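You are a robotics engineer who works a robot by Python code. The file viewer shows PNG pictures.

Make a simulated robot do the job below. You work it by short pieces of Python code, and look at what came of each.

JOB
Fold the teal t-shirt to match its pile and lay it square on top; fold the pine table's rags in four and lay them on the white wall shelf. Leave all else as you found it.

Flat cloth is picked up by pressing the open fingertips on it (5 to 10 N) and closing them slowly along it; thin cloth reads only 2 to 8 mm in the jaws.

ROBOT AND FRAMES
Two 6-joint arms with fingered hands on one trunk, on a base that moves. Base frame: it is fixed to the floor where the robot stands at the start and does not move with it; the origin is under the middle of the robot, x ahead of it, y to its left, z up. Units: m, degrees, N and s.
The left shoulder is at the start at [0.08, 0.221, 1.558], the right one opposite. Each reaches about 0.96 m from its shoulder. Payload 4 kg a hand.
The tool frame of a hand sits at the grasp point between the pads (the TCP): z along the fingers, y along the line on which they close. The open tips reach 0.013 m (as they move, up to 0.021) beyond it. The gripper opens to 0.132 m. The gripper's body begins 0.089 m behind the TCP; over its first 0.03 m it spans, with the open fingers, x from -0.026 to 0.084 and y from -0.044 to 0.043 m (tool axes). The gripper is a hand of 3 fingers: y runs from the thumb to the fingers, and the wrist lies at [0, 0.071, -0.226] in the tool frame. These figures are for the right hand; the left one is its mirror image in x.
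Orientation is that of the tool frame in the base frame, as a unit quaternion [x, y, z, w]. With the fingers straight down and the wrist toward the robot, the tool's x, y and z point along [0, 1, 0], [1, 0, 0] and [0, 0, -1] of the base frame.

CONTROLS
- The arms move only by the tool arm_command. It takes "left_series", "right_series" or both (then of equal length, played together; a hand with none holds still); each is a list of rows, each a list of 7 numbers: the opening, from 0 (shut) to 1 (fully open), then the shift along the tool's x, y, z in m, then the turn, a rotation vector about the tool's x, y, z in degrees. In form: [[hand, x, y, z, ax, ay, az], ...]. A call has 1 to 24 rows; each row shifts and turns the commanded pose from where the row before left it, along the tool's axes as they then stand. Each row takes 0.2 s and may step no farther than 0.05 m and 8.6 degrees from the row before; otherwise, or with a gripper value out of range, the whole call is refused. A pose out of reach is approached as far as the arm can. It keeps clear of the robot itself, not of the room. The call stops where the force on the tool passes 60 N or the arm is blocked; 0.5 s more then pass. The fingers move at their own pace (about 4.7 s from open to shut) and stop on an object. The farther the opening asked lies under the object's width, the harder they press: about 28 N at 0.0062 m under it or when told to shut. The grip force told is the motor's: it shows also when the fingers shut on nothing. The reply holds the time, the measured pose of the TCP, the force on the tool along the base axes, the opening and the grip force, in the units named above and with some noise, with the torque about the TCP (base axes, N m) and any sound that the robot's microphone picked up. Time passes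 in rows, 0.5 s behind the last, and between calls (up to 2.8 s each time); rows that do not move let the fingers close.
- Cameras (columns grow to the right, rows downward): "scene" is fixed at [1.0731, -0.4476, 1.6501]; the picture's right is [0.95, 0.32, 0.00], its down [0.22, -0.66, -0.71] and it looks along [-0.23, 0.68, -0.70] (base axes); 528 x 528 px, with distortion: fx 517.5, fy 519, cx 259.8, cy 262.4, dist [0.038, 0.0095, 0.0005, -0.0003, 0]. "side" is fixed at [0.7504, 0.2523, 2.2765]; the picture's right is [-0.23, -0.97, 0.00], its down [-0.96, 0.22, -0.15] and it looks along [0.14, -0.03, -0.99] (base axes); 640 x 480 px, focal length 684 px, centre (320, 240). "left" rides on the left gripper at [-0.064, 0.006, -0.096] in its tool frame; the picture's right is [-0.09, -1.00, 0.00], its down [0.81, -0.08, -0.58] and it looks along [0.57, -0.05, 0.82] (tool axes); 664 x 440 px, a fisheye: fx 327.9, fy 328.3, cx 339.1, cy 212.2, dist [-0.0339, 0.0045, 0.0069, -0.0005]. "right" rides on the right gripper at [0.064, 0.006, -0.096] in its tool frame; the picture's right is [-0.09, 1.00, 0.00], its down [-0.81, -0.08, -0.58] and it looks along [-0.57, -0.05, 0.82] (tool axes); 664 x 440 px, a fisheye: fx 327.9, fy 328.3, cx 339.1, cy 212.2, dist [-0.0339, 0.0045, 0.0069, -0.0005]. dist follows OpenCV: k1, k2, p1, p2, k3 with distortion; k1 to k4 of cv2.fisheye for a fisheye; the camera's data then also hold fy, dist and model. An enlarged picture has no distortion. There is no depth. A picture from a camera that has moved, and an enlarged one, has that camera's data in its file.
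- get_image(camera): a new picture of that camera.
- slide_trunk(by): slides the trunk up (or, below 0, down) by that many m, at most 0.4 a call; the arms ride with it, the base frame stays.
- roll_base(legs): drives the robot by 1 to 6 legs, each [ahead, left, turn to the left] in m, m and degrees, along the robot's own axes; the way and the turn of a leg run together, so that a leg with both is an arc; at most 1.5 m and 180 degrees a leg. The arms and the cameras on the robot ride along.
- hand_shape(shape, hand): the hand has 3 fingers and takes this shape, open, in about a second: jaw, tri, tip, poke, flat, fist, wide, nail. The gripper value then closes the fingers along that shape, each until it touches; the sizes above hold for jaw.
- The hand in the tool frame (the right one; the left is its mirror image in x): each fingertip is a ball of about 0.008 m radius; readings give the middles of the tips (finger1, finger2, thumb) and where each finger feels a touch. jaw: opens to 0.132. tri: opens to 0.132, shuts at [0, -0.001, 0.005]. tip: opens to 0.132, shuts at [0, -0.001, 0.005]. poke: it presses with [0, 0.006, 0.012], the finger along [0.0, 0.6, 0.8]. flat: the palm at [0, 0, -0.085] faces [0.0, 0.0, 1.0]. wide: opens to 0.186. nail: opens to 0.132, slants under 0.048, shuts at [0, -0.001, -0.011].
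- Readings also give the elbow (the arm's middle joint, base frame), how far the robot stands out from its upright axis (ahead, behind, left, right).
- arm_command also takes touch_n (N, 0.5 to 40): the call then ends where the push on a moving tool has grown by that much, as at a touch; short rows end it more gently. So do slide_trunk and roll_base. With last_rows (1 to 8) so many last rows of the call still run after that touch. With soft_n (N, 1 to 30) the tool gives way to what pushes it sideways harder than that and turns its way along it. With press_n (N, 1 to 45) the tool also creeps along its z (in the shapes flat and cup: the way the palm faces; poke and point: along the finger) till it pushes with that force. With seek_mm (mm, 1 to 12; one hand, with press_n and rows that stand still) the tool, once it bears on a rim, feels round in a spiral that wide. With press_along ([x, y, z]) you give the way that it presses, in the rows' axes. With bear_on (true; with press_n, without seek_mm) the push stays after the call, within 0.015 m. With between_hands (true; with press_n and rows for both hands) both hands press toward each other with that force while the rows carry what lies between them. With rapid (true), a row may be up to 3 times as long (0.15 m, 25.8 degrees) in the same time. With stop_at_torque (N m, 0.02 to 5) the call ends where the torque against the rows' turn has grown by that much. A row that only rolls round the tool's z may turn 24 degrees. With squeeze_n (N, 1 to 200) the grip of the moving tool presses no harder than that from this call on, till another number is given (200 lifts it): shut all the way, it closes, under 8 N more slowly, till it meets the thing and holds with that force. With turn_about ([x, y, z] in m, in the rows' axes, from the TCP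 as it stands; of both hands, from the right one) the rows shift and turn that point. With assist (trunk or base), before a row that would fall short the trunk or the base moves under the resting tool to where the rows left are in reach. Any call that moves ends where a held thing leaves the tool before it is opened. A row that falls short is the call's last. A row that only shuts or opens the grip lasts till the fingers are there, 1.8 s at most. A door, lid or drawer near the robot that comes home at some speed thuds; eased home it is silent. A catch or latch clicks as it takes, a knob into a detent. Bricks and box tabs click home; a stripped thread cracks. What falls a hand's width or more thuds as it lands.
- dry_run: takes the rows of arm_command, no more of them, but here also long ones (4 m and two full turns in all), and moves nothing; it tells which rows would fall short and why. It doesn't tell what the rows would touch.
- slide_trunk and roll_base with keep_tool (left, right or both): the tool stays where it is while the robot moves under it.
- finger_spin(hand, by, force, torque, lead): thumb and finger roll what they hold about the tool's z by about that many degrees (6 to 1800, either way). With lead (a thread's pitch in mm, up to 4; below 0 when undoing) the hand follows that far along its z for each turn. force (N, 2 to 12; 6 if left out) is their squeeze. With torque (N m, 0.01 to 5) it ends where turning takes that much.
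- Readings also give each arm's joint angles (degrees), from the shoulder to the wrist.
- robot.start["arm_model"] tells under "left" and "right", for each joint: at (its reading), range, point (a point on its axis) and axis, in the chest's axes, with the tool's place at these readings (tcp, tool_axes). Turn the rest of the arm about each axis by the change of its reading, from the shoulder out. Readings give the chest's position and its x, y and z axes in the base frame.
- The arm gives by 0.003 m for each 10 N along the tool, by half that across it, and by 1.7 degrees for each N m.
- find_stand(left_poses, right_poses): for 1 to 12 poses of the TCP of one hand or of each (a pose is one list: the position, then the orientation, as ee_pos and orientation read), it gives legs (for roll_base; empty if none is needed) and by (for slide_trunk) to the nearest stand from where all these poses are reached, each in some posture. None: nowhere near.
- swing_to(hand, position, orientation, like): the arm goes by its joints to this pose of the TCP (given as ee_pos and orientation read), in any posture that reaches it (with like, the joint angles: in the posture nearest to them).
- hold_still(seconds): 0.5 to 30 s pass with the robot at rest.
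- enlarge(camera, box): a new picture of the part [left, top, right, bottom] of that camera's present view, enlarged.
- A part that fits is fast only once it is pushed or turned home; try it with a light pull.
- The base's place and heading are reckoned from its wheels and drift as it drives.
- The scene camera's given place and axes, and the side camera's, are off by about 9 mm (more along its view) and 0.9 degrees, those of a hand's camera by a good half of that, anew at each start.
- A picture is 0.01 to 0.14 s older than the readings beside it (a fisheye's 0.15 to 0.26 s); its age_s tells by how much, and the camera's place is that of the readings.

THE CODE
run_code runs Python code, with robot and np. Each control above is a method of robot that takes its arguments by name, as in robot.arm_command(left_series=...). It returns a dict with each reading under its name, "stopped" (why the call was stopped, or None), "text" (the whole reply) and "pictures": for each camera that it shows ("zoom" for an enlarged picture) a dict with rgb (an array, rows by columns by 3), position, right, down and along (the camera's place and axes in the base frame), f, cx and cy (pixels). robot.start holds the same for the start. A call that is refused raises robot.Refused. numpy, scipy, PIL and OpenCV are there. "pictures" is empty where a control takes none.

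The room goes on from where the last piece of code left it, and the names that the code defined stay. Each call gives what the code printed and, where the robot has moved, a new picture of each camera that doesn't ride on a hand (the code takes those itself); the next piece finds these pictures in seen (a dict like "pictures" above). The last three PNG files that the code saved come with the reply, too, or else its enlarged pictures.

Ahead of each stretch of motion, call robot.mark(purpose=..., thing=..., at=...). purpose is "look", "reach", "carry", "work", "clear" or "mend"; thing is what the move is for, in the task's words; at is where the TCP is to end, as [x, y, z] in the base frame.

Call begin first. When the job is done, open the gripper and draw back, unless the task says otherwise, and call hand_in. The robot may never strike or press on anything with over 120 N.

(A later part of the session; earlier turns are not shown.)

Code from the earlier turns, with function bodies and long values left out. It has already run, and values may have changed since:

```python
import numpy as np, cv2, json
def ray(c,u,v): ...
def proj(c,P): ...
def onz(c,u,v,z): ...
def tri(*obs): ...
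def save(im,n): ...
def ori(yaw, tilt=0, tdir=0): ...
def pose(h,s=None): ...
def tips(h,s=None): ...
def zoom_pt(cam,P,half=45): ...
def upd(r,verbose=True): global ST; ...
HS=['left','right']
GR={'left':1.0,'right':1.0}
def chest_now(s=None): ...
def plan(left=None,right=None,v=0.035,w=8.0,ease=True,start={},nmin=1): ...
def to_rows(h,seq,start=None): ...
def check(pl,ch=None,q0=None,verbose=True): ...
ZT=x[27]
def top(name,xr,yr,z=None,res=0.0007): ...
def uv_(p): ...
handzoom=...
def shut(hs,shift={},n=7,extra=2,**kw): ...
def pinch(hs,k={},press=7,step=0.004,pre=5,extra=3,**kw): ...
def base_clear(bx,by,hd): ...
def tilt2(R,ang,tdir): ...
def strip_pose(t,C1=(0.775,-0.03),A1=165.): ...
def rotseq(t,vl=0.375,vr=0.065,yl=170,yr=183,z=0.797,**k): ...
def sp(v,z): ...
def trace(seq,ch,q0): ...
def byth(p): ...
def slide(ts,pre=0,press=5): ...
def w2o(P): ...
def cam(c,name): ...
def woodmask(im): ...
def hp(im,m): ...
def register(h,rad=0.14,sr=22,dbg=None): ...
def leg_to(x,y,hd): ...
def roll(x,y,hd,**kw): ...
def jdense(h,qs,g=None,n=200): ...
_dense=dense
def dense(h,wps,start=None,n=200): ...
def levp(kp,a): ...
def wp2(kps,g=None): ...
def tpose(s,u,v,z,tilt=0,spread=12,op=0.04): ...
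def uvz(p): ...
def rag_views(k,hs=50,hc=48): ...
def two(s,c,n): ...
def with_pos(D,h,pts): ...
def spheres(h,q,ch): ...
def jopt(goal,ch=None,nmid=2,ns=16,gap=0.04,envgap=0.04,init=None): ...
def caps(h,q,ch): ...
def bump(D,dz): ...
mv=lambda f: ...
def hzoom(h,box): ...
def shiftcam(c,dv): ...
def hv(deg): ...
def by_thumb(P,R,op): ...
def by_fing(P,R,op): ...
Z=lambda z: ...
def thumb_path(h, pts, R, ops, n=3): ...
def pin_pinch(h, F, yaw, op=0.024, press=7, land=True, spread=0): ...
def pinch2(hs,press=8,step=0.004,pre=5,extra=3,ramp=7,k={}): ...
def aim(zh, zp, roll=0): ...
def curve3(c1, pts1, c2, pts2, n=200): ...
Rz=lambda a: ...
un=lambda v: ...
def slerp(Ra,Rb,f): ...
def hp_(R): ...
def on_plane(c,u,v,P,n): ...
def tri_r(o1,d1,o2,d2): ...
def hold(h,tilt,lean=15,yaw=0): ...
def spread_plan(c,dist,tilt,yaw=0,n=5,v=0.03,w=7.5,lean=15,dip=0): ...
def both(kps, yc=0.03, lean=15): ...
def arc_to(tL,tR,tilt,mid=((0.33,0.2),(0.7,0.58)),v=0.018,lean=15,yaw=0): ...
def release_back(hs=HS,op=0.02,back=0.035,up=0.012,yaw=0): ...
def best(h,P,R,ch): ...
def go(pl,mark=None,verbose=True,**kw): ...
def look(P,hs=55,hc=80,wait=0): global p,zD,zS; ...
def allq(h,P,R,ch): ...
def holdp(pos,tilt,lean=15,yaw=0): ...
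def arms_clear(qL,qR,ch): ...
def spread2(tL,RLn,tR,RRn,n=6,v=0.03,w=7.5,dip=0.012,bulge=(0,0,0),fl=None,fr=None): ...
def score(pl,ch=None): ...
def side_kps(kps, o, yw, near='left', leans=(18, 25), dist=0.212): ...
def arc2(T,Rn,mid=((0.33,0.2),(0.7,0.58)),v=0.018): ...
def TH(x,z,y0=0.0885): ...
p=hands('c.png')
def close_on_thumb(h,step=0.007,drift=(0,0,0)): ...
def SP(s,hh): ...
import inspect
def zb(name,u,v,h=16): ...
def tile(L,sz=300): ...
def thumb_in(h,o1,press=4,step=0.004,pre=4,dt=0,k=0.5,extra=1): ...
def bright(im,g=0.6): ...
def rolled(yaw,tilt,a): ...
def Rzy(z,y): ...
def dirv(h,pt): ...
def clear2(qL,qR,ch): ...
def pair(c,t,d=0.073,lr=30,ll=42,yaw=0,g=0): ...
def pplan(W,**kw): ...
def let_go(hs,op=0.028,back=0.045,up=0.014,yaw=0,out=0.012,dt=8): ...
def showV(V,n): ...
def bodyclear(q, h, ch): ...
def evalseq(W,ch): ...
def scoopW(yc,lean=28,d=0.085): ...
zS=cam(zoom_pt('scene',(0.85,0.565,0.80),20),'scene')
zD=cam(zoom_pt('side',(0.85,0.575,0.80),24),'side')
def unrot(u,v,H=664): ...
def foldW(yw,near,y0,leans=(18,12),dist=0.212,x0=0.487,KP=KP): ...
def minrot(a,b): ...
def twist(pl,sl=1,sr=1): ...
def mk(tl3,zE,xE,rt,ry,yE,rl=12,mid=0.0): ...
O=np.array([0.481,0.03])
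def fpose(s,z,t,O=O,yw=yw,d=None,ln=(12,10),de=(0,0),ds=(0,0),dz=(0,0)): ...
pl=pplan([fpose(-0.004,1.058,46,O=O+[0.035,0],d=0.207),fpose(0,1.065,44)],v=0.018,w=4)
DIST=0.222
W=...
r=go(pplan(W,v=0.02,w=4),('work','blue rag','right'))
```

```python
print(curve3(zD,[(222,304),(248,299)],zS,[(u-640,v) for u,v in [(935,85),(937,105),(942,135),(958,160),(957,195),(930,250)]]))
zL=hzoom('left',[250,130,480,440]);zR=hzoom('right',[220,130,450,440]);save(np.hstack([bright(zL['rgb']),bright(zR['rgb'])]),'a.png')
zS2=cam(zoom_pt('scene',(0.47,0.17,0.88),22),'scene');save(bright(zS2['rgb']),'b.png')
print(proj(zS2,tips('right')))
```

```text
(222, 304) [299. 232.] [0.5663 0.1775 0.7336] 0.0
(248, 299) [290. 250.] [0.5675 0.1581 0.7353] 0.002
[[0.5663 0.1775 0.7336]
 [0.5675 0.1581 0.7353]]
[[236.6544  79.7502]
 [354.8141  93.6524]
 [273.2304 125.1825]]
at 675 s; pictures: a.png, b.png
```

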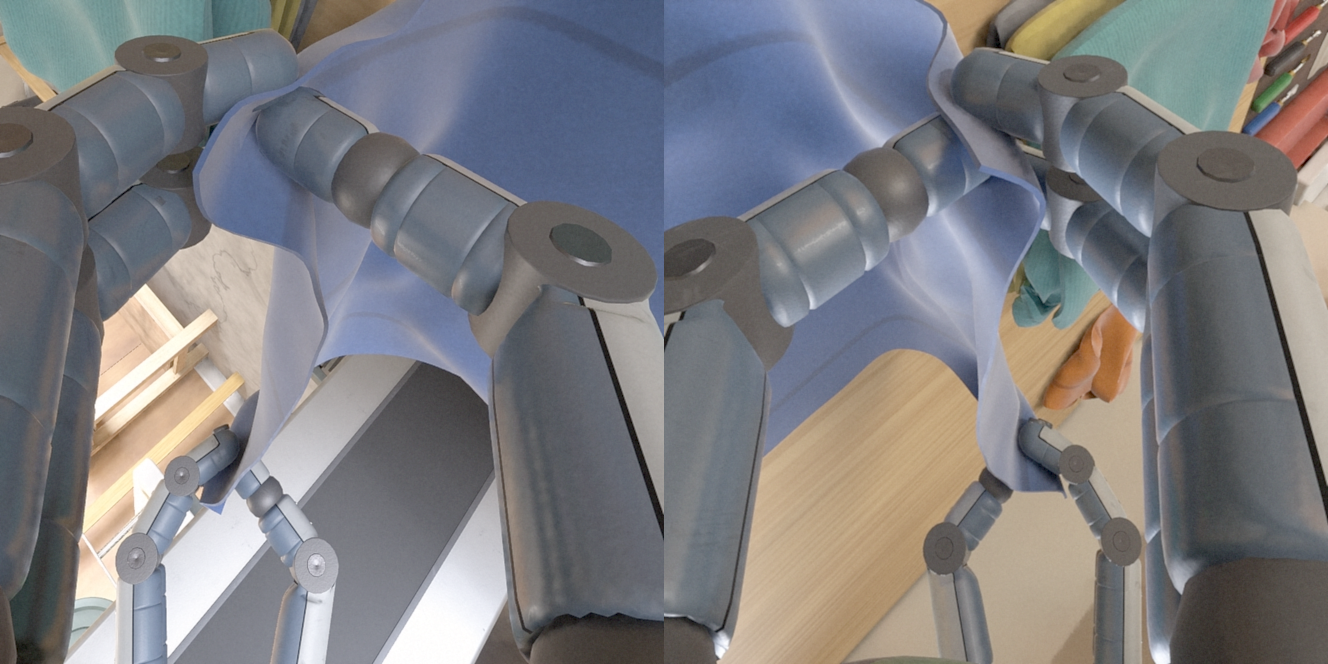

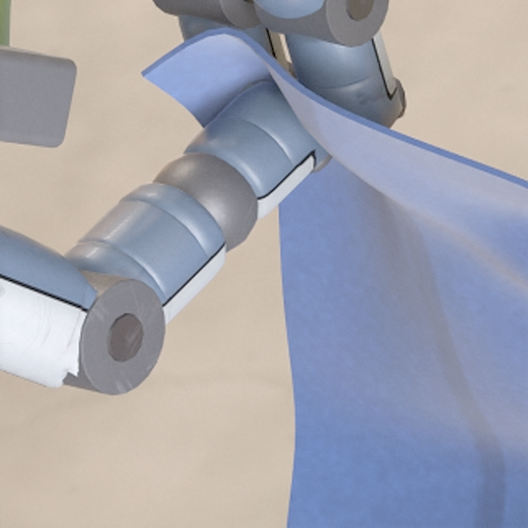

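```python
print(onz(zD,222,304,0.885),onz(zD,248,299,0.885))
T={'left':(0.714,0.101,ZT+0.031),'right':(0.4935,0.076,ZT+0.031)}
Rn={'left':holdp('right',42,10,95),'right':holdp('left',42,12,95)}
pl=arc2(T,Rn,v=0.016)
r=go(pl,('work','blue rag','right'))
if r:
    look(np.array([0.59,0.11,0.80]),hs=85,hc=85,wait=0.5);save(top('scene',(0.42,0.78),(-0.04,0.24),res=0.0006),'c.png')
```

```text
[0.585  0.1847 0.885 ] [0.5843 0.1662 0.885 ]
rows 10 bad [('left', 8, np.float64(0.014)), ('left', 9, np.float64(0.02))] 2 margin {'left': (7, 2, 8), 'right': (37, 4, 0)} dq {'left': 20, 'right': 2} arms (np.float64(0.068), 'fore', 'wrist', 0) env (np.float64(0.056), 'L', 'fing', 'pile', 0) qend {'left': [-32, 42, 9, 4, -58, 131], 'right': [-42, -23, 94, -5, -63, -43]}
NOT RUN left hand would fall short: row 9, 10 (row 9: the arm is stretched; short by 0.008 m and 0.0 degrees; the last pose is in reach with the trunk moved by -0.1 m; with assist the robot looks for a place from which the rows are in reach)
left fingertips at the last pose, as now bent (base frame): [[0.724, 0.11, 0.813], [0.702, 0.102, 0.815], [0.714, 0.098, 0.811]]
right fingertips at the last pose, as now bent (base frame): [[0.482, 0.083, 0.812], [0.506, 0.083, 0.816], [0.494, 0.075, 0.811]]
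at 679 s; pictures: scene, side
```

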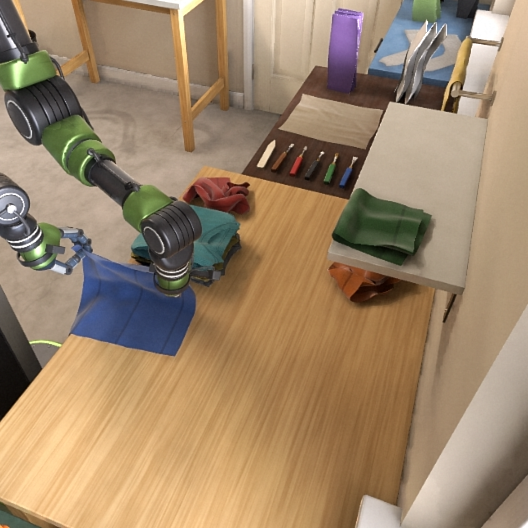

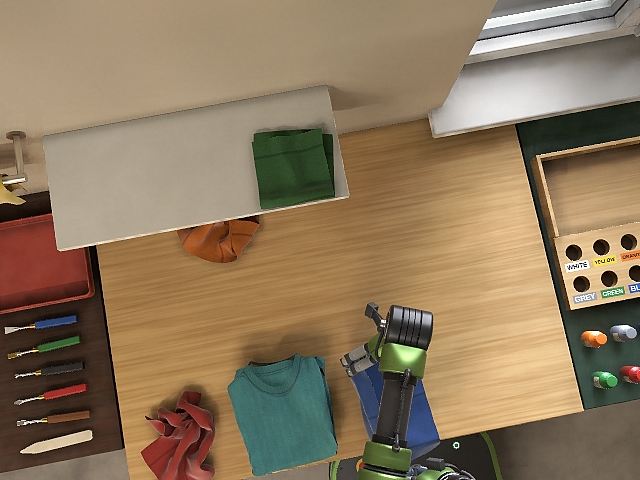

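```python
T={'left':(0.703,0.101,ZT+0.031),'right':(0.4825,0.076,ZT+0.031)}
pl=arc2(T,Rn,v=0.016)
ch=chest_now();ch2=(ch[0]-Z(0.05),ch[1]);check(pl,ch2)
robot.mark(purpose='work',thing='blue rag',at=[0.4825,0.076,0.813])
upd(robot.slide_trunk(by=-0.05,keep_tool='both'))
pl=arc2(T,Rn,v=0.016)
r=go(pl,('work','blue rag','right'))
if r:
    look(np.array([0.59,0.11,0.80]),hs=85,hc=85,wait=0.5);save(top('scene',(0.42,0.78),(-0.04,0.24),res=0.0006),'c.png')
```

```text
rows 10 bad [] 0 margin {'left': (16, 4, 0), 'right': (29, 4, 0)} dq {'left': 8, 'right': 9} arms (np.float64(0.056), 'fore', 'wrist', 0) env (np.float64(0.056), 'L', 'fing', 'pile', 0) qend {'left': [-32, 28, 43, 4, -78, 133], 'right': [-44, -27, 105, -5, -70, -42]}
t 680.5 stopped None
  left [0.69   0.1942 0.8904] F [1.1, 0.1, -1.9] open 0.0049 ff 27.9 q [-24.1, 13.6, 0.0, 78.5, 0.8, -100.2, 126.2]
  right [0.4692 0.1738 0.8908] F [1.0, 1.9, -0.8] open 0.0027 ff 27.8 q [-61.7, -19.4, 0.0, 113.2, -6.0, -86.4, -25.2]
rows 10 bad [] 0 margin {'left': (16, 4, 0), 'right': (29, 4, 0)} dq {'left': 5, 'right': 2} arms (np.float64(0.057), 'fore', 'wrist', 0) env (np.float64(0.057), 'L', 'fing', 'pile', 0) qend {'left': [-32, 28, 43, 4, -78, 133], 'right': [-44, -27, 105, -5, -70, -42]}
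t 683.6 stopped None
  left [0.7024 0.1002 0.8125] F [1.0, -0.5, -1.2] open 0.0049 ff 27.7 q [-32.3, 27.6, 0.0, 44.5, 3.6, -79.2, 133.1]
  right [0.4831 0.0767 0.8128] F [0.6, 1.8, -0.7] open 0.0027 ff 28.1 q [-44.7, -27.4, 0.0, 105.5, -5.2, -69.8, -41.2]
  >> ["left joints allow a turn about the tool's z of: [30.0, -30.0]", "right joints allow a turn about the tool's z of: [240.0, -90.0]"]
at 687 s; pictures: scene, side, a.png, b.png, c.png
```

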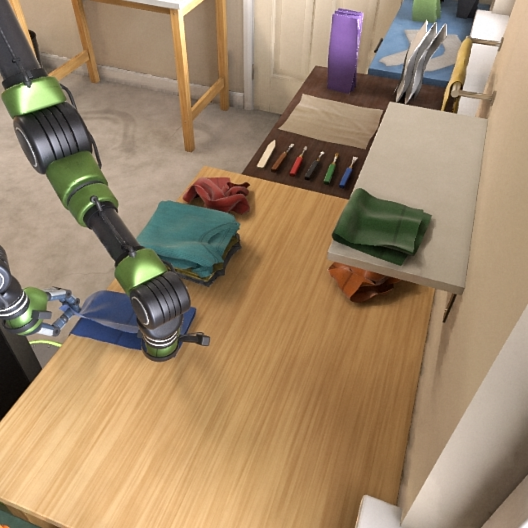

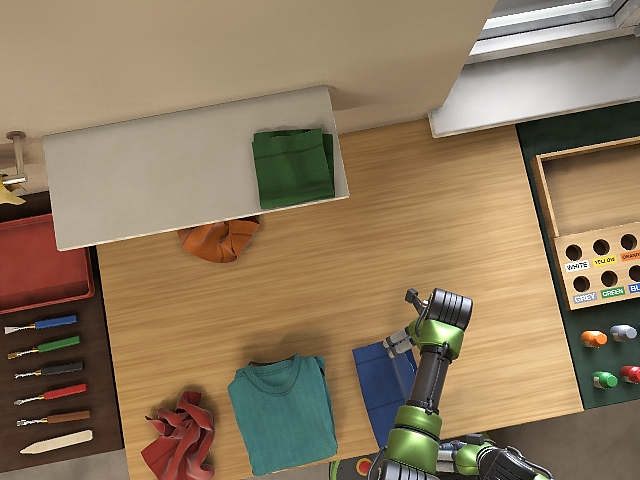

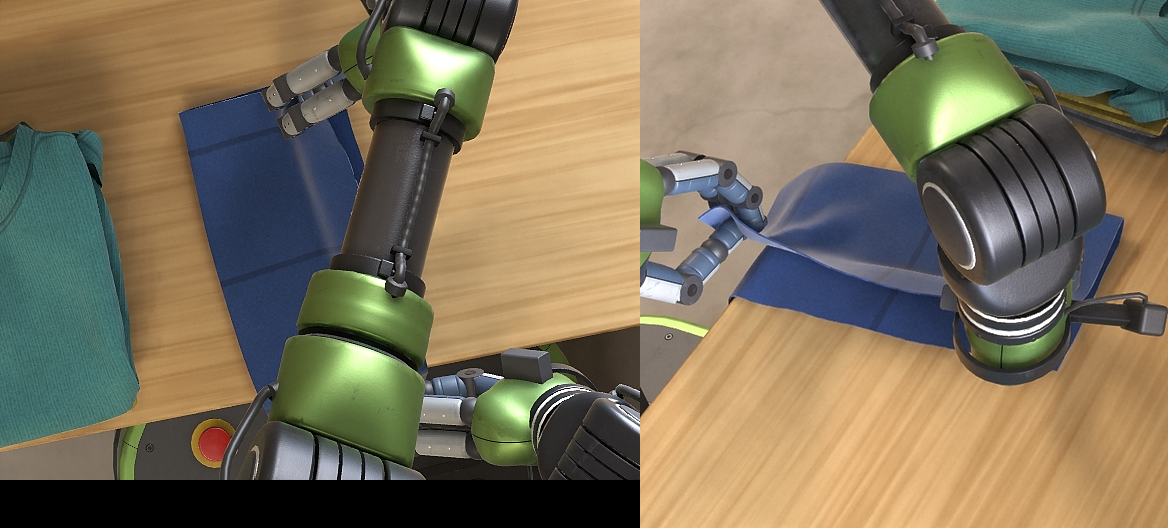

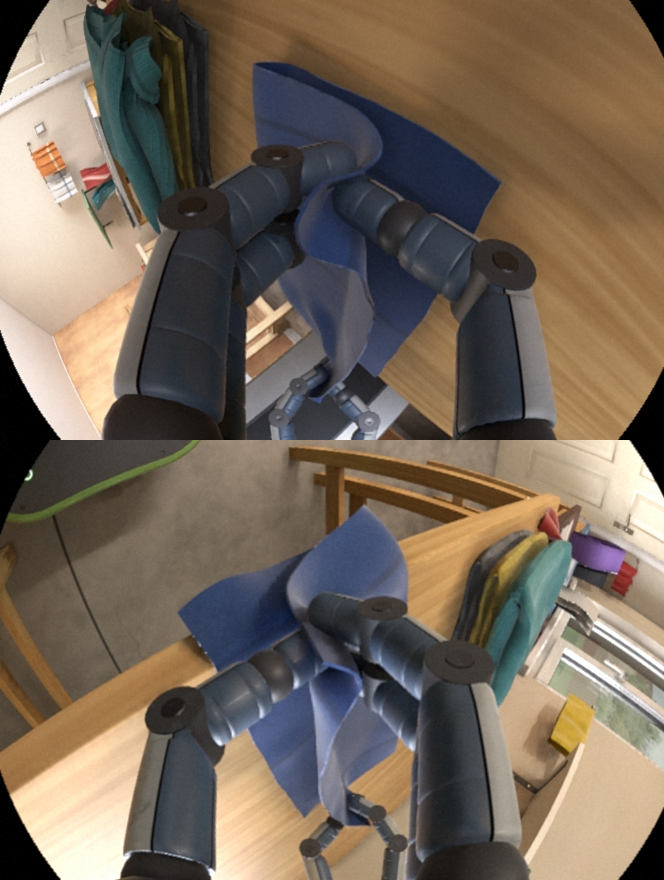

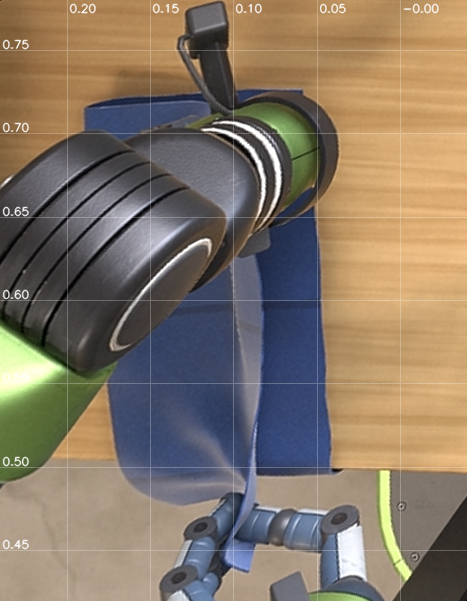

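```python
cr=[onz(zD,*uv,ZT+0.007) for uv in [(179,113),(200,215),(220,283),(252,385)]];print(np.round(cr,4))
ed=[onz(zS,u-640,v,ZT+0.002) for u,v in [(1059,370),(950,347),(872,330),(800,313),(735,296)]];print(np.round(ed,4))
print('L corner',onz(p['left'],500,183,ZT+0.002),onz(p['left'],256,63,ZT+0.007))
print('band',onz(zD,358,178,ZT+0.02),onz(zD,335,140,ZT+0.03))
save(top('side',(0.42,0.78),(-0.02,0.24),z=ZT+0.006,res=0.0005),'c.png')
```

```text
[[0.7178 0.1818 0.7889]
 [0.6406 0.1835 0.7889]
 [0.5888 0.1802 0.7889]
 [0.5117 0.1739 0.7889]]
[[0.7271 0.0608 0.7839]
 [0.6525 0.0536 0.7839]
 [0.5979 0.0487 0.7839]
 [0.5461 0.045  0.7839]
 [0.4978 0.0428 0.7839]]
L corner [0.7247 0.0601 0.7839] [0.7151 0.1915 0.7889]
band [0.6421 0.0627 0.8019] [0.6736 0.0741 0.8119]
at 690 s; pictures: c.png
```

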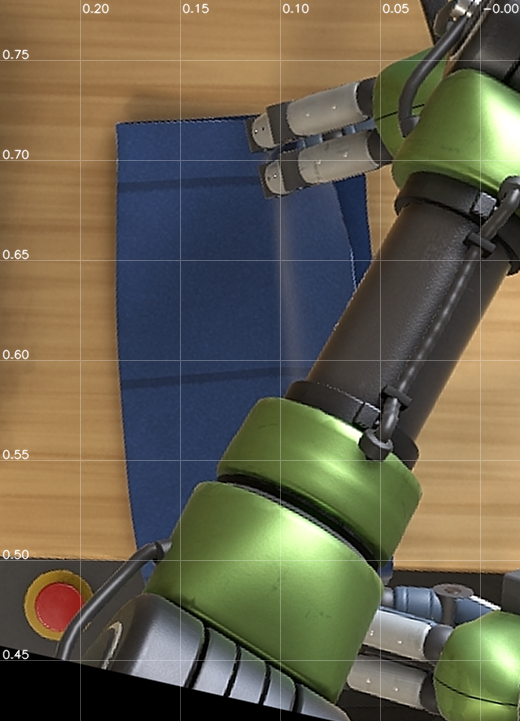

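```python
PL,RL=pose('left');PR,RR=pose('right')
aL=PL+np.array([0.001,-0.004,-0.003]);aR=PR+np.array([0.001,-0.013,-0.004])
pl={'left':[((PL+aL)/2,RL,0),(aL,RL,0),(aL,RL,0)],'right':[((PR+aR)/2,RR,0),(aR,RR,0),(aR,RR,0)]}
b=-hv(95);op=0.022;g=op/0.132
for h,P_,R_ in (('left',aL,RL),('right',aR,RR)):
    pl[h]+=[(P_+Z(0.002),R_,g*0.5),(P_+Z(0.005)+b*0.003,R_,g),(P_+Z(0.006)+b*0.007,R_,g),(P_+Z(0.007)+b*0.017,R_,g),(P_+Z(0.010)+b*0.032,R_,g),(P_+Z(0.022)+b*0.045,R_,g)]
r=go(pl,('clear','blue rag','right'))
if r:
    look(np.array([0.59,0.11,0.80]),hs=85,hc=85,wait=0.5);save(np.hstack([top('side',(0.42,0.78),(-0.02,0.24),z=ZT+0.005,res=0.0006),top('scene',(0.42,0.78),(-0.02,0.24),res=0.0006)]),'c.png')
```

```text
rows 9 bad [] 0 margin {'left': (32, 2, 7), 'right': (34, 1, 8)} dq {'left': 4, 'right': 5} arms (np.float64(0.125), 'fore', 'fore', 0) env (np.float64(0.072), 'L', 'palm', 'table', 1) qend {'left': [-36, 35, 34, 4, -77, 137], 'right': [-28, -32, 111, -2, -69, -58]}
t 695.9 stopped None
  left [0.707  0.0512 0.8317] F [1.2, 0.0, -2.0] open 0.0217 ff 0.0 q [-36.3, 34.1, 0.0, 36.8, 4.1, -77.8, 136.9]
  right [0.4875 0.0191 0.8303] F [0.6, 2.2, -0.6] open 0.0236 ff 0.0 q [-28.3, -32.8, 0.0, 111.4, -2.4, -69.3, -58.3]
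  >> ["left joints allow a turn about the tool's z of: [20.0, -30.0]", "right joints allow a turn about the tool's z of: [270.0, -70.0]"]
at 697 s; pictures: scene, side, a.png, b.png, c.png
```

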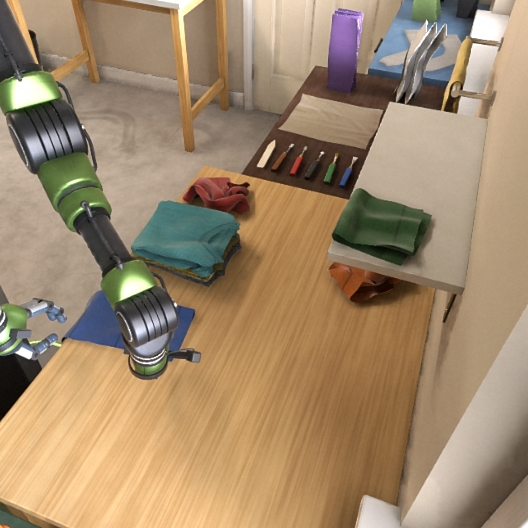

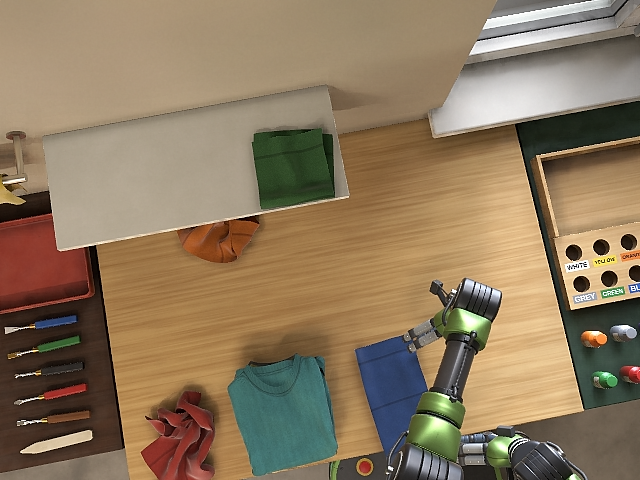

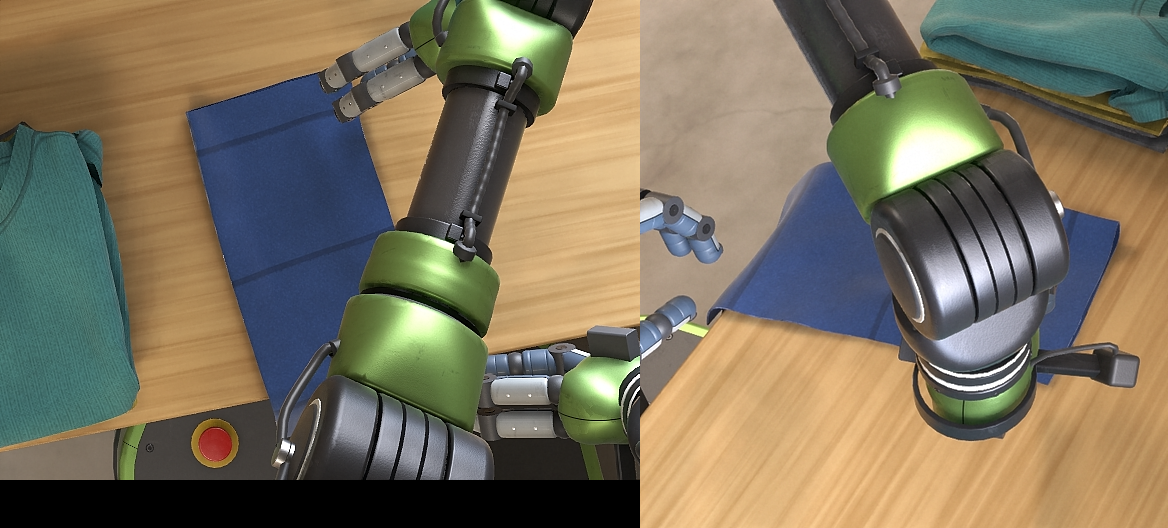

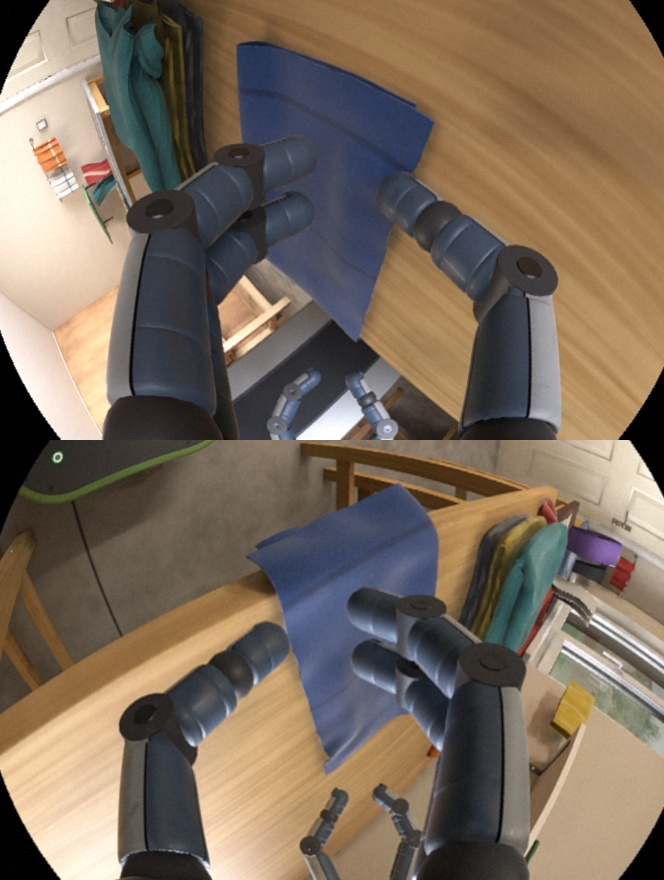

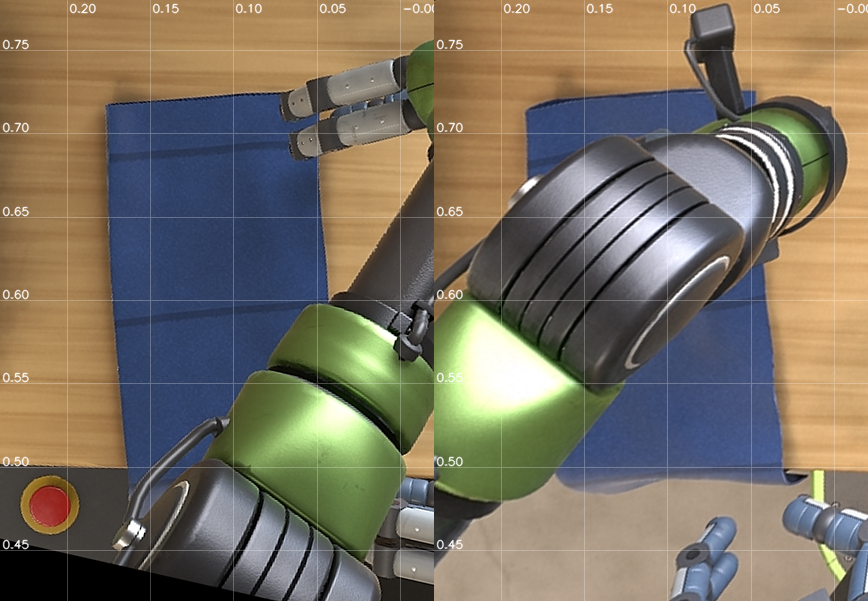

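```python
zR=hzoom('right',[220,20,460,200]);save(bright(zR['rgb'],0.7),'a.png')
zS2=cam(zoom_pt('scene',(0.485,0.09,0.775),36),'scene');save(bright(zS2['rgb'],0.7),'b.png')
zD2=cam(zoom_pt('side',(0.485,0.12,0.775),36),'side');save(bright(zD2['rgb'],0.7),'c.png')
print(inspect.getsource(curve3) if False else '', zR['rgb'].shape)
```

```text
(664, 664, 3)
at 697 s; pictures: a.png, b.png, c.png
```

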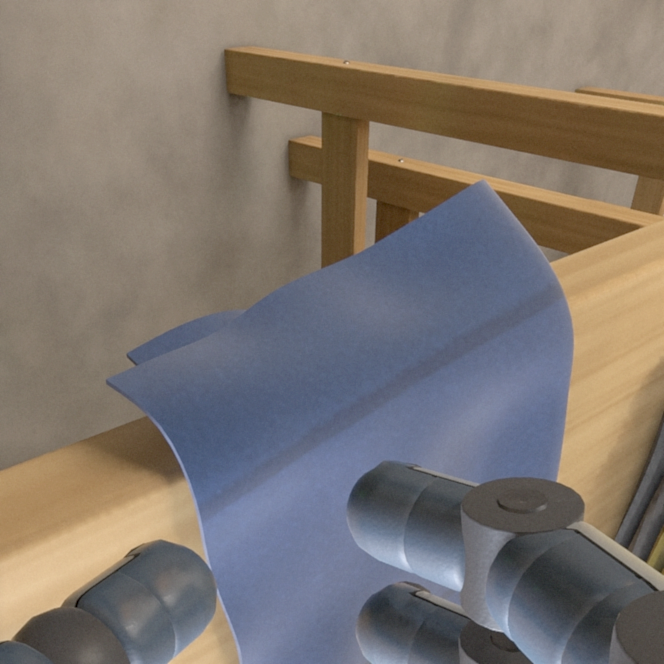

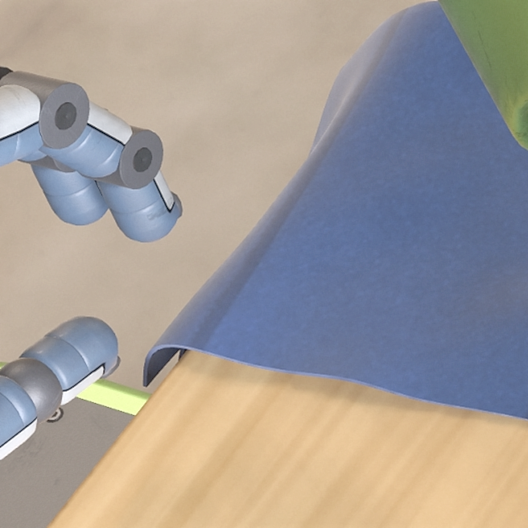

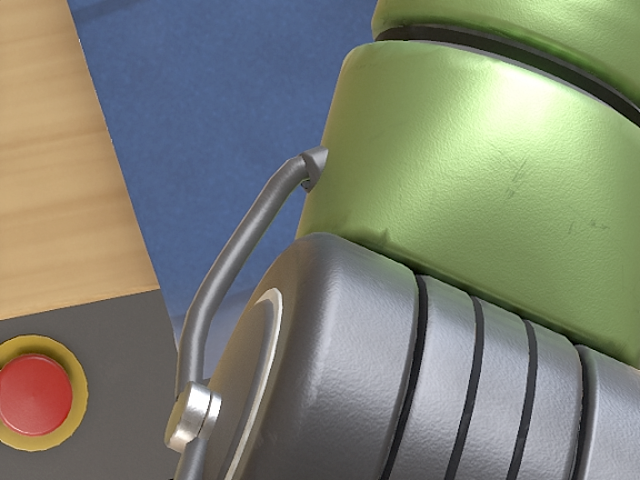

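```python
print('top corner',tri((zR,107,381),(zS2,144,386)))
for nm,uv in (('low corner',(127,353)),('crease end',(484,181)),('mid',(300,277)),('low mid',(235,312))):
    o,d=ray(zR,*uv);print(nm,[np.round(o+d*(x-o[0])/d[0],3) for x in (0.47,0.478,0.486,0.492)])
curve3(zR,[(484,181),(420,214),(350,256)],zS2,[(405,10),(370,35),(340,70),(325,110),(313,150)])
curve3(zR,[(484,181)],zD2,[(160,290),(172,330),(178,365),(182,400)])
print('table edge',onz(zS2,50,527,ZT),onz(zS2,180,355,ZT),onz(zD2,10,317,ZT),onz(zD2,158,290,ZT))
```

```text
top corner (array([0.4796, 0.0286, 0.7625]), [0.0006, 0.0006])
low corner [array([0.47 , 0.029, 0.774]), array([0.478, 0.038, 0.758]), array([0.486, 0.046, 0.742]), array([0.492, 0.052, 0.73 ])]
crease end [array([0.47 , 0.17 , 0.749]), array([0.478, 0.196, 0.73 ]), array([0.486, 0.222, 0.711]), array([0.492, 0.241, 0.696])]
mid [array([0.47 , 0.079, 0.768]), array([0.478, 0.094, 0.751]), array([0.486, 0.108, 0.734]), array([0.492, 0.119, 0.722])]
low mid [array([0.47 , 0.056, 0.773]), array([0.478, 0.068, 0.757]), array([0.486, 0.079, 0.741]), array([0.492, 0.088, 0.729])]
(484, 181) [350.  58.] [0.466  0.1574 0.7583] 0.0
(420, 214) [321. 122.] [0.4701 0.1334 0.756 ] 0.0001
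(350, 256) [313. 150.] [0.4762 0.1174 0.7538] 0.0063
(484, 181) [179. 370.] [0.4673 0.1618 0.755 ] 0.0
table edge [ 0.4952 -0.0307  0.7819] [0.4959 0.0301 0.7819] [0.4999 0.2115 0.7819] [0.4976 0.1641 0.7819]
at 697 s; pictures: none, as the robot has not moved
```

```python
YS={'left':0.138,'right':0.058};ys2=3
def sc(h,x,z,o,t,ln=28,dy=0):
    R=hold(h,t,ln,ys2);return (by_thumb((x,YS[h]+dy,z),R,o),R,o)
PL,RL=pose('left');PR,RR=pose('right')
eL=sc('left',0.445,0.728,0.075,62,dy=0.008);eR=sc('right',0.445,0.728,0.075,62,dy=-0.008)
Wl=[(np.array([0.67,0.08,0.875]),ori(55,38,55),0.035),(np.array([0.57,0.13,0.885]),ori(10,42,5),0.05),(np.array([0.47,0.155,0.85]),slerp(ori(10,42,5),eL[1],0.7),0.065),eL]
Wr=[(np.array([0.475,0.0,0.835]),slerp(RR,eR[1],0.25),0.035),(np.array([0.46,0.0,0.83]),slerp(RR,eR[1],0.55),0.05),(np.array([0.452,0.02,0.805]),slerp(RR,eR[1],0.85),0.065),eR]
pl=plan(left=Wl,right=Wr,v=0.033,w=7.5)
ok,q=check(pl);print([round(bodyclear(q[h],h,chest_now()),3) for h in HS])
rows={h:to_rows(h,pl[h]) for h in pl};print(robot.dry_run(**{h+'_series':rows[h][:24] for h in rows})['text'])
print([np.round(w[0]+w[1]@np.array([0,-w[2]*0.066-0.009,0.004]),3).tolist() for w in pl['left'][-8:]])
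```

```text
rows 21 bad [] 0 margin {'left': (21, 4, 7), 'right': (22, 1, 14)} dq {'left': 11, 'right': 25} arms (np.float64(0.042), 'cam', 'cam', 20) env (np.float64(0.073), 'L', 'fing', 'pile', 17) qend {'left': [-80, -39, 91, -28, -31, 82], 'right': [-79, -33, 89, -21, -33, 69]}
[np.float64(0.058), np.float64(0.031)]
every row is in reach
left fingertips at the last pose, as now bent (base frame): [[0.473, 0.138, 0.787], [0.482, 0.159, 0.782], [0.458, 0.148, 0.751]]
right fingertips at the last pose, as now bent (base frame): [[0.471, 0.063, 0.789], [0.482, 0.042, 0.783], [0.458, 0.051, 0.752]]
[[0.535, 0.127, 0.854], [0.506, 0.136, 0.847], [0.478, 0.144, 0.837], [0.455, 0.151, 0.823], [0.446, 0.152, 0.796], [0.444, 0.151, 0.764], [0.445, 0.148, 0.739], [0.445, 0.146, 0.728]]
at 697 s; pictures: scene, side
```

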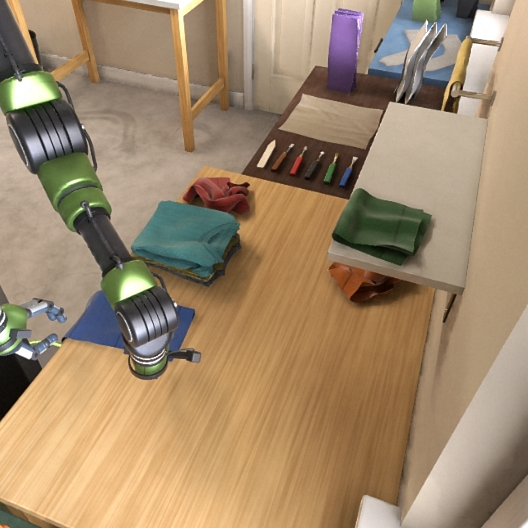

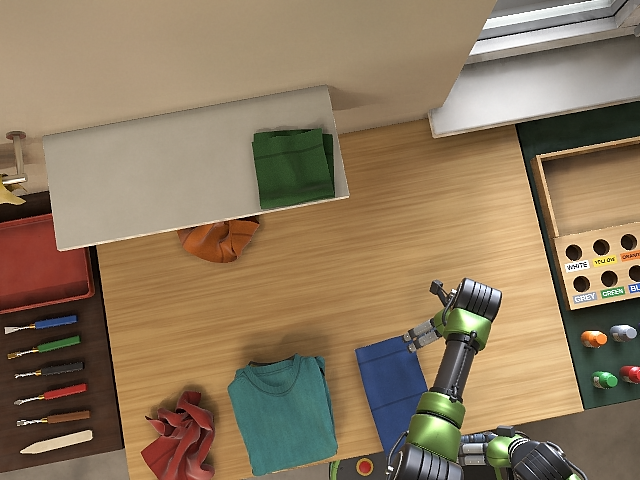

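```python
SCP=[(0.478,0.728,0.072,64),(0.495,0.737,0.068,66),(0.487,0.746,0.064,64),(0.480,0.757,0.058,62),(0.478,0.772,0.048,59),(0.481,0.788,0.036,56)]
def scoop_plan(start=None):
    return plan(left=[sc('left',*k) for k in SCP],right=[sc('right',*k) for k in SCP],v=0.011,w=4,start=start or {})
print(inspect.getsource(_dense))
st={'left':(eL[0],eL[1],eL[2]/0.132),'right':(eR[0],eR[1],eR[2]/0.132)}
ps=scoop_plan(st)
check(ps,q0=q)
ch=chest_now()
for dx in (-0.03,-0.06):
    ch2=(ch[0]+[dx,0.02,0],ch[1]);q2={h:np.array(best(h,*{'left':eL,'right':eR}[h][:2],ch2),float) for h in HS};print(q2);check(ps,ch2,q0=q2)
```

```text
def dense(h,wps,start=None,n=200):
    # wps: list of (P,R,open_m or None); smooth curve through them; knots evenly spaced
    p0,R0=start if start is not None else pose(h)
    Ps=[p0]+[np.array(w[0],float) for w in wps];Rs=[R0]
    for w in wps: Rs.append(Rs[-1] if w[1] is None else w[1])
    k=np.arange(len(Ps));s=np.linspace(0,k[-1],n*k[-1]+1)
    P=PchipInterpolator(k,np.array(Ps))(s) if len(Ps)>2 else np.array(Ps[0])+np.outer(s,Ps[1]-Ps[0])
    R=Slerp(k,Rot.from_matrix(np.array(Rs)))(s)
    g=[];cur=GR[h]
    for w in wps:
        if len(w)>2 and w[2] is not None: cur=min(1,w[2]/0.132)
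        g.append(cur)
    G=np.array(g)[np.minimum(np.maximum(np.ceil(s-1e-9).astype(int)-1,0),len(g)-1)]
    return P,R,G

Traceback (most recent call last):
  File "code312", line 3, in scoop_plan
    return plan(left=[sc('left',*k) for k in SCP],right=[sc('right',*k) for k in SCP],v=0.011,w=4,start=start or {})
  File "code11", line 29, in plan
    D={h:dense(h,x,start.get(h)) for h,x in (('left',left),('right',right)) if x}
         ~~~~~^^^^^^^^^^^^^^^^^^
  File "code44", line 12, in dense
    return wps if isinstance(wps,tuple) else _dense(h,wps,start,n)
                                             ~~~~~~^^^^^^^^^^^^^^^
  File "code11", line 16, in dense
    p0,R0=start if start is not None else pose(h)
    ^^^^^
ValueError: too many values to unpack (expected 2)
at 697 s; pictures: none, as the robot has not moved
```

```python
def thumb_rows(K,ns):
    # K: list of (thumb pos,R,opening); ns: rows per leg
    seq=[]
    for (a,Ra,oa),(b,Rb,ob),n in zip(K[:-1],K[1:],ns):
        for i in range(1,n+1):
            f=i/n;o=oa+(ob-oa)*f;R=slerp(Ra,Rb,f);ol=oa+(ob-oa)*(i-0.5)/n
            seq.append((by_thumb(np.array(a)+(np.array(b)-np.array(a))*f,R,ol),R,o/0.132))
    return seq
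def scK(h,L,dy=0): return [(np.array([x,YS[h]+dy,z]),hold(h,t,28,ys2),o) for x,z,o,t in L]
def scoop_plan(L=SCP,ns=(3,2,2,2,2,2),first=None):
    return {h:thumb_rows([first[h] if first else (tips(h)[2],pose(h)[1],GR[h]*0.132)]+scK(h,L),ns) for h in HS}
f0={h:(np.array([0.445,YS[h],0.728]),hold(h,62,28,ys2),0.075) for h in HS}
ps=scoop_plan(first=f0)
check(ps,q0=q)
ch=chest_now()
for dx in (-0.03,-0.06):
    ch2=(ch[0]+[dx,0.02,0],ch[1]);q2={h:np.array(best(h,*{'left':eL,'right':eR}[h][:2],ch2),float) for h in HS};print(q2);check(ps,ch2,q0=q2)
```

```text
rows 13 bad [] 0 margin {'left': (25, 1, 12), 'right': (32, 0, 0)} dq {'left': 13, 'right': 6} arms (np.float64(0.026), 'cam', 'cam', 0) env (np.float64(0.047), 'R', 'palm', 'table', 4) qend {'left': [-40, -41, 104, 11, -40, 15], 'right': [-57, -34, 101, 4, -43, 30]}
{'left': array([-58., -36.,  90., -10., -28.,  46.]), 'right': array([-56., -34.,  90.,  -2., -28.,  33.])}
rows 13 bad [] 0 margin {'left': (30, 1, 10), 'right': (32, 1, 11)} dq {'left': 7, 'right': 6} arms (np.float64(0.026), 'cam', 'cam', 0) env (np.float64(0.047), 'R', 'palm', 'table', 4) qend {'left': [-38, -36, 102, 12, -44, 13], 'right': [-40, -34, 101, 14, -46, 8]}
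{'left': array([-41., -33.,  90.,   6., -29.,  17.]), 'right': array([-43., -31.,  89.,  10., -31.,  10.])}
rows 13 bad [] 0 margin {'left': (33, 1, 10), 'right': (36, 1, 0)} dq {'left': 5, 'right': 4} arms (np.float64(0.026), 'cam', 'cam', 0) env (np.float64(0.047), 'R', 'palm', 'table', 4) qend {'left': [-30, -33, 101, 15, -48, 3], 'right': [-33, -30, 100, 16, -49, 0]}
at 697 s; pictures: none, as the robot has not moved
```

```python
r=go(pl,('reach','blue rag','right'))
if r:
    print(tips('left'),tips('right'));look(np.array([0.48,0.1,0.77]),hs=60,hc=55,wait=0);Zh=handzoom('c.png',box=[190,40,490,300])
```

```text
rows 21 bad [] 0 margin {'left': (21, 4, 7), 'right': (22, 1, 14)} dq {'left': 11, 'right': 25} arms (np.float64(0.042), 'cam', 'cam', 20) env (np.float64(0.073), 'L', 'fing', 'pile', 17) qend {'left': [-80, -39, 91, -28, -31, 82], 'right': [-79, -33, 89, -21, -33, 69]}
t 701.3 stopped None
  left [0.4636 0.1504 0.7705] F [0.8, 2.7, -1.3] open 0.0749 ff 0.1 q [-80.4, -39.2, 0.0, 91.0, -29.3, -30.9, 83.6]
  right [0.4635 0.0496 0.7714] F [1.2, 1.8, -1.9] open 0.0737 ff 0.0 q [-78.7, -33.2, 0.0, 89.8, -21.1, -32.8, 68.6]
  >> ["left joints allow a turn about the tool's z of: [50.0, -10.0]", "right joints allow a turn about the tool's z of: [20.0, -80.0]"]
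[[0.4852 0.1383 0.8107]
 [0.4928 0.1606 0.8056]
 [0.4454 0.1476 0.7277]] [[0.4836 0.0634 0.8112]
 [0.4936 0.0432 0.807 ]
 [0.4445 0.0507 0.7293]]
at 701 s; pictures: scene, side, a.png, b.png, c.png
```

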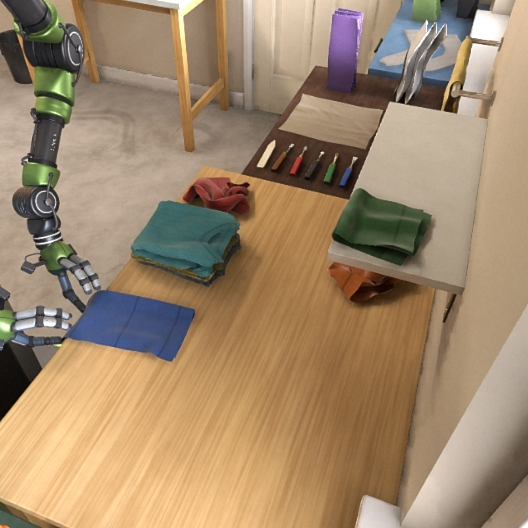

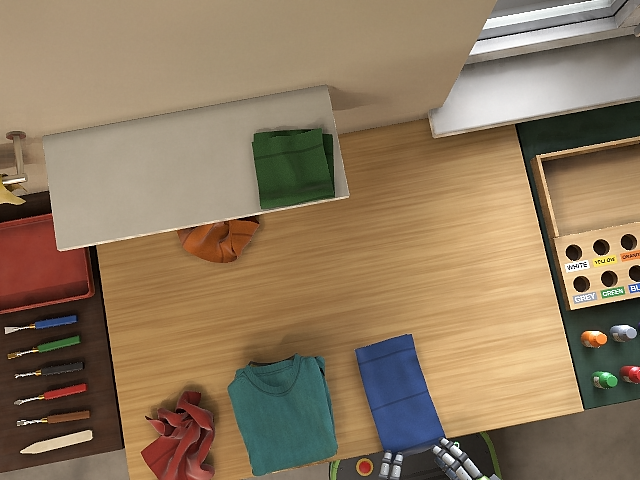

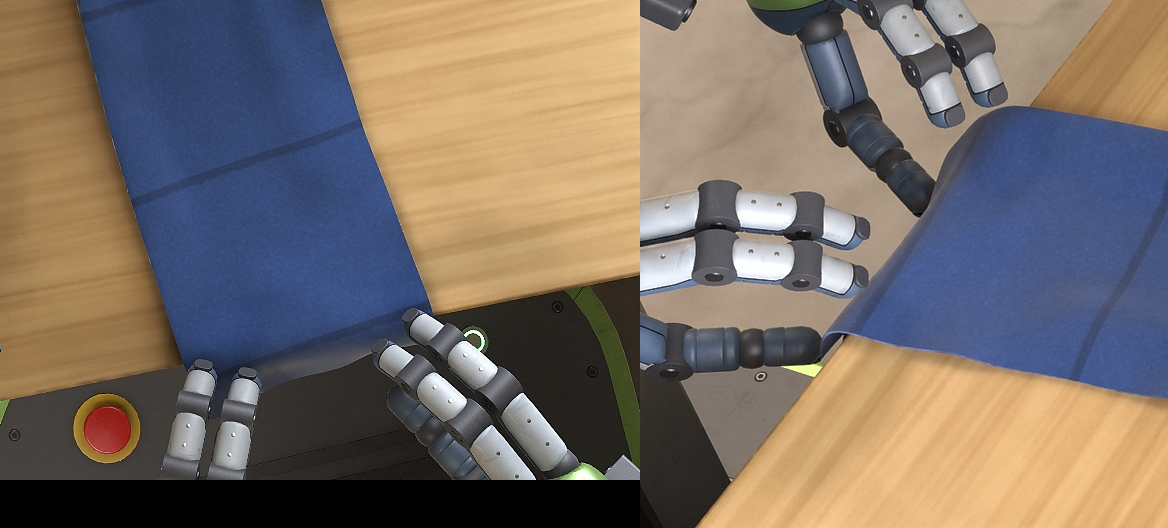

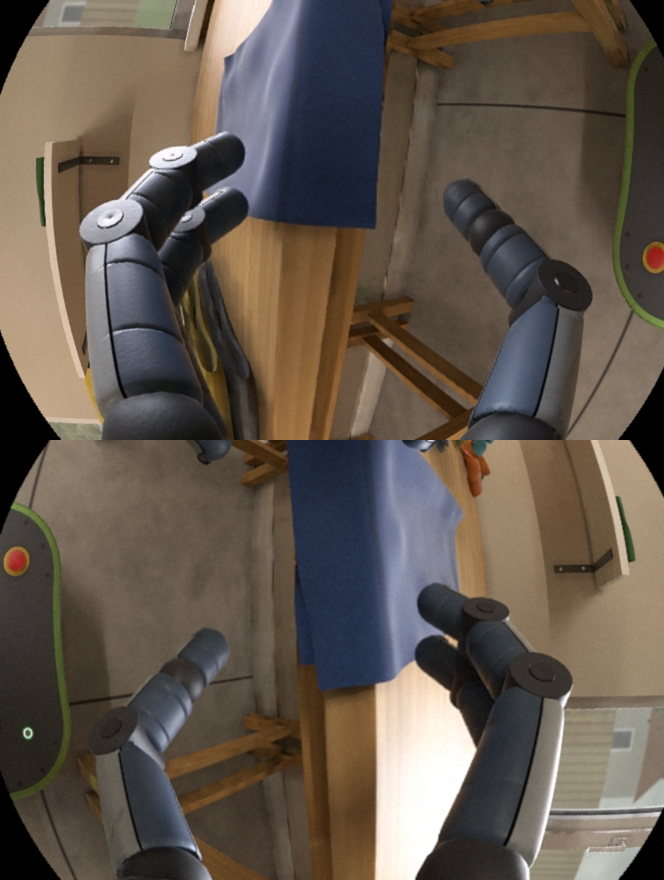

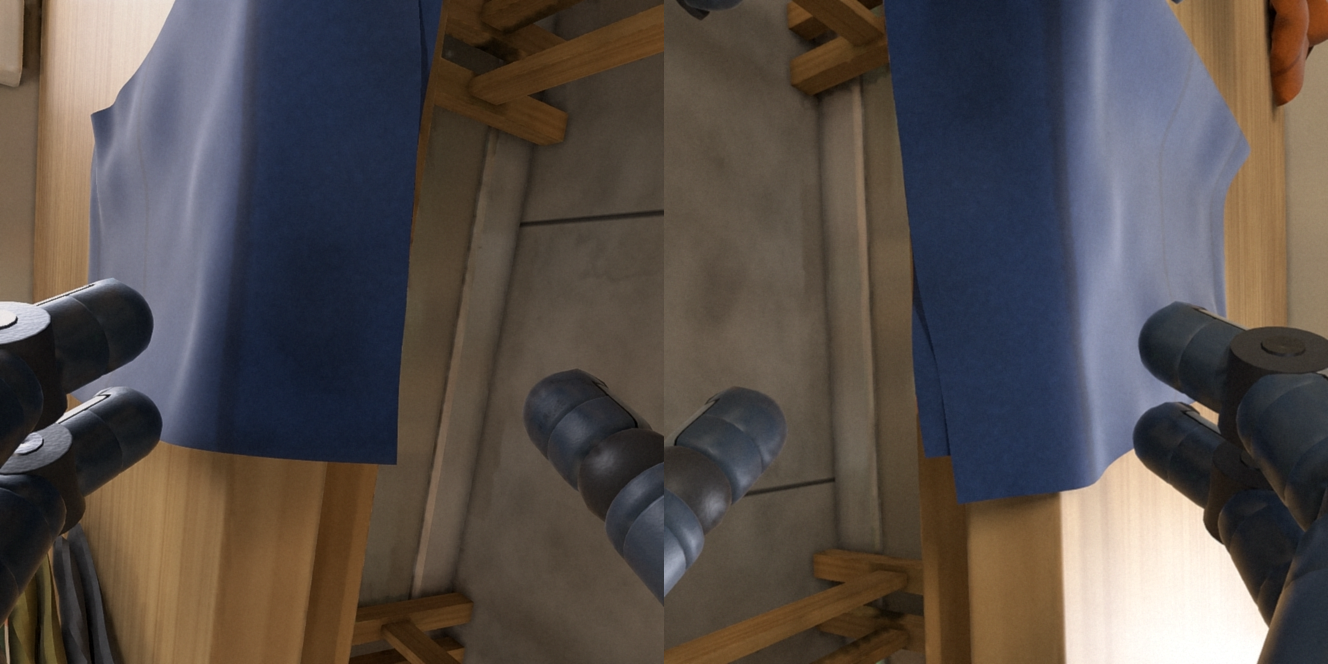

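```python
import inspect,time
look([0.5,0.1,0.77],hs=70,hc=80)
z=handzoom('h.png')
for h in HS: print(h,np.round(tips(h),4))
```

```text
left [[0.4852 0.1383 0.8107]
 [0.4928 0.1606 0.8056]
 [0.4454 0.1476 0.7277]]
right [[0.4836 0.0634 0.8112]
 [0.4936 0.0432 0.807 ]
 [0.4445 0.0507 0.7293]]
at 701 s; pictures: a.png, b.png, h.png
```

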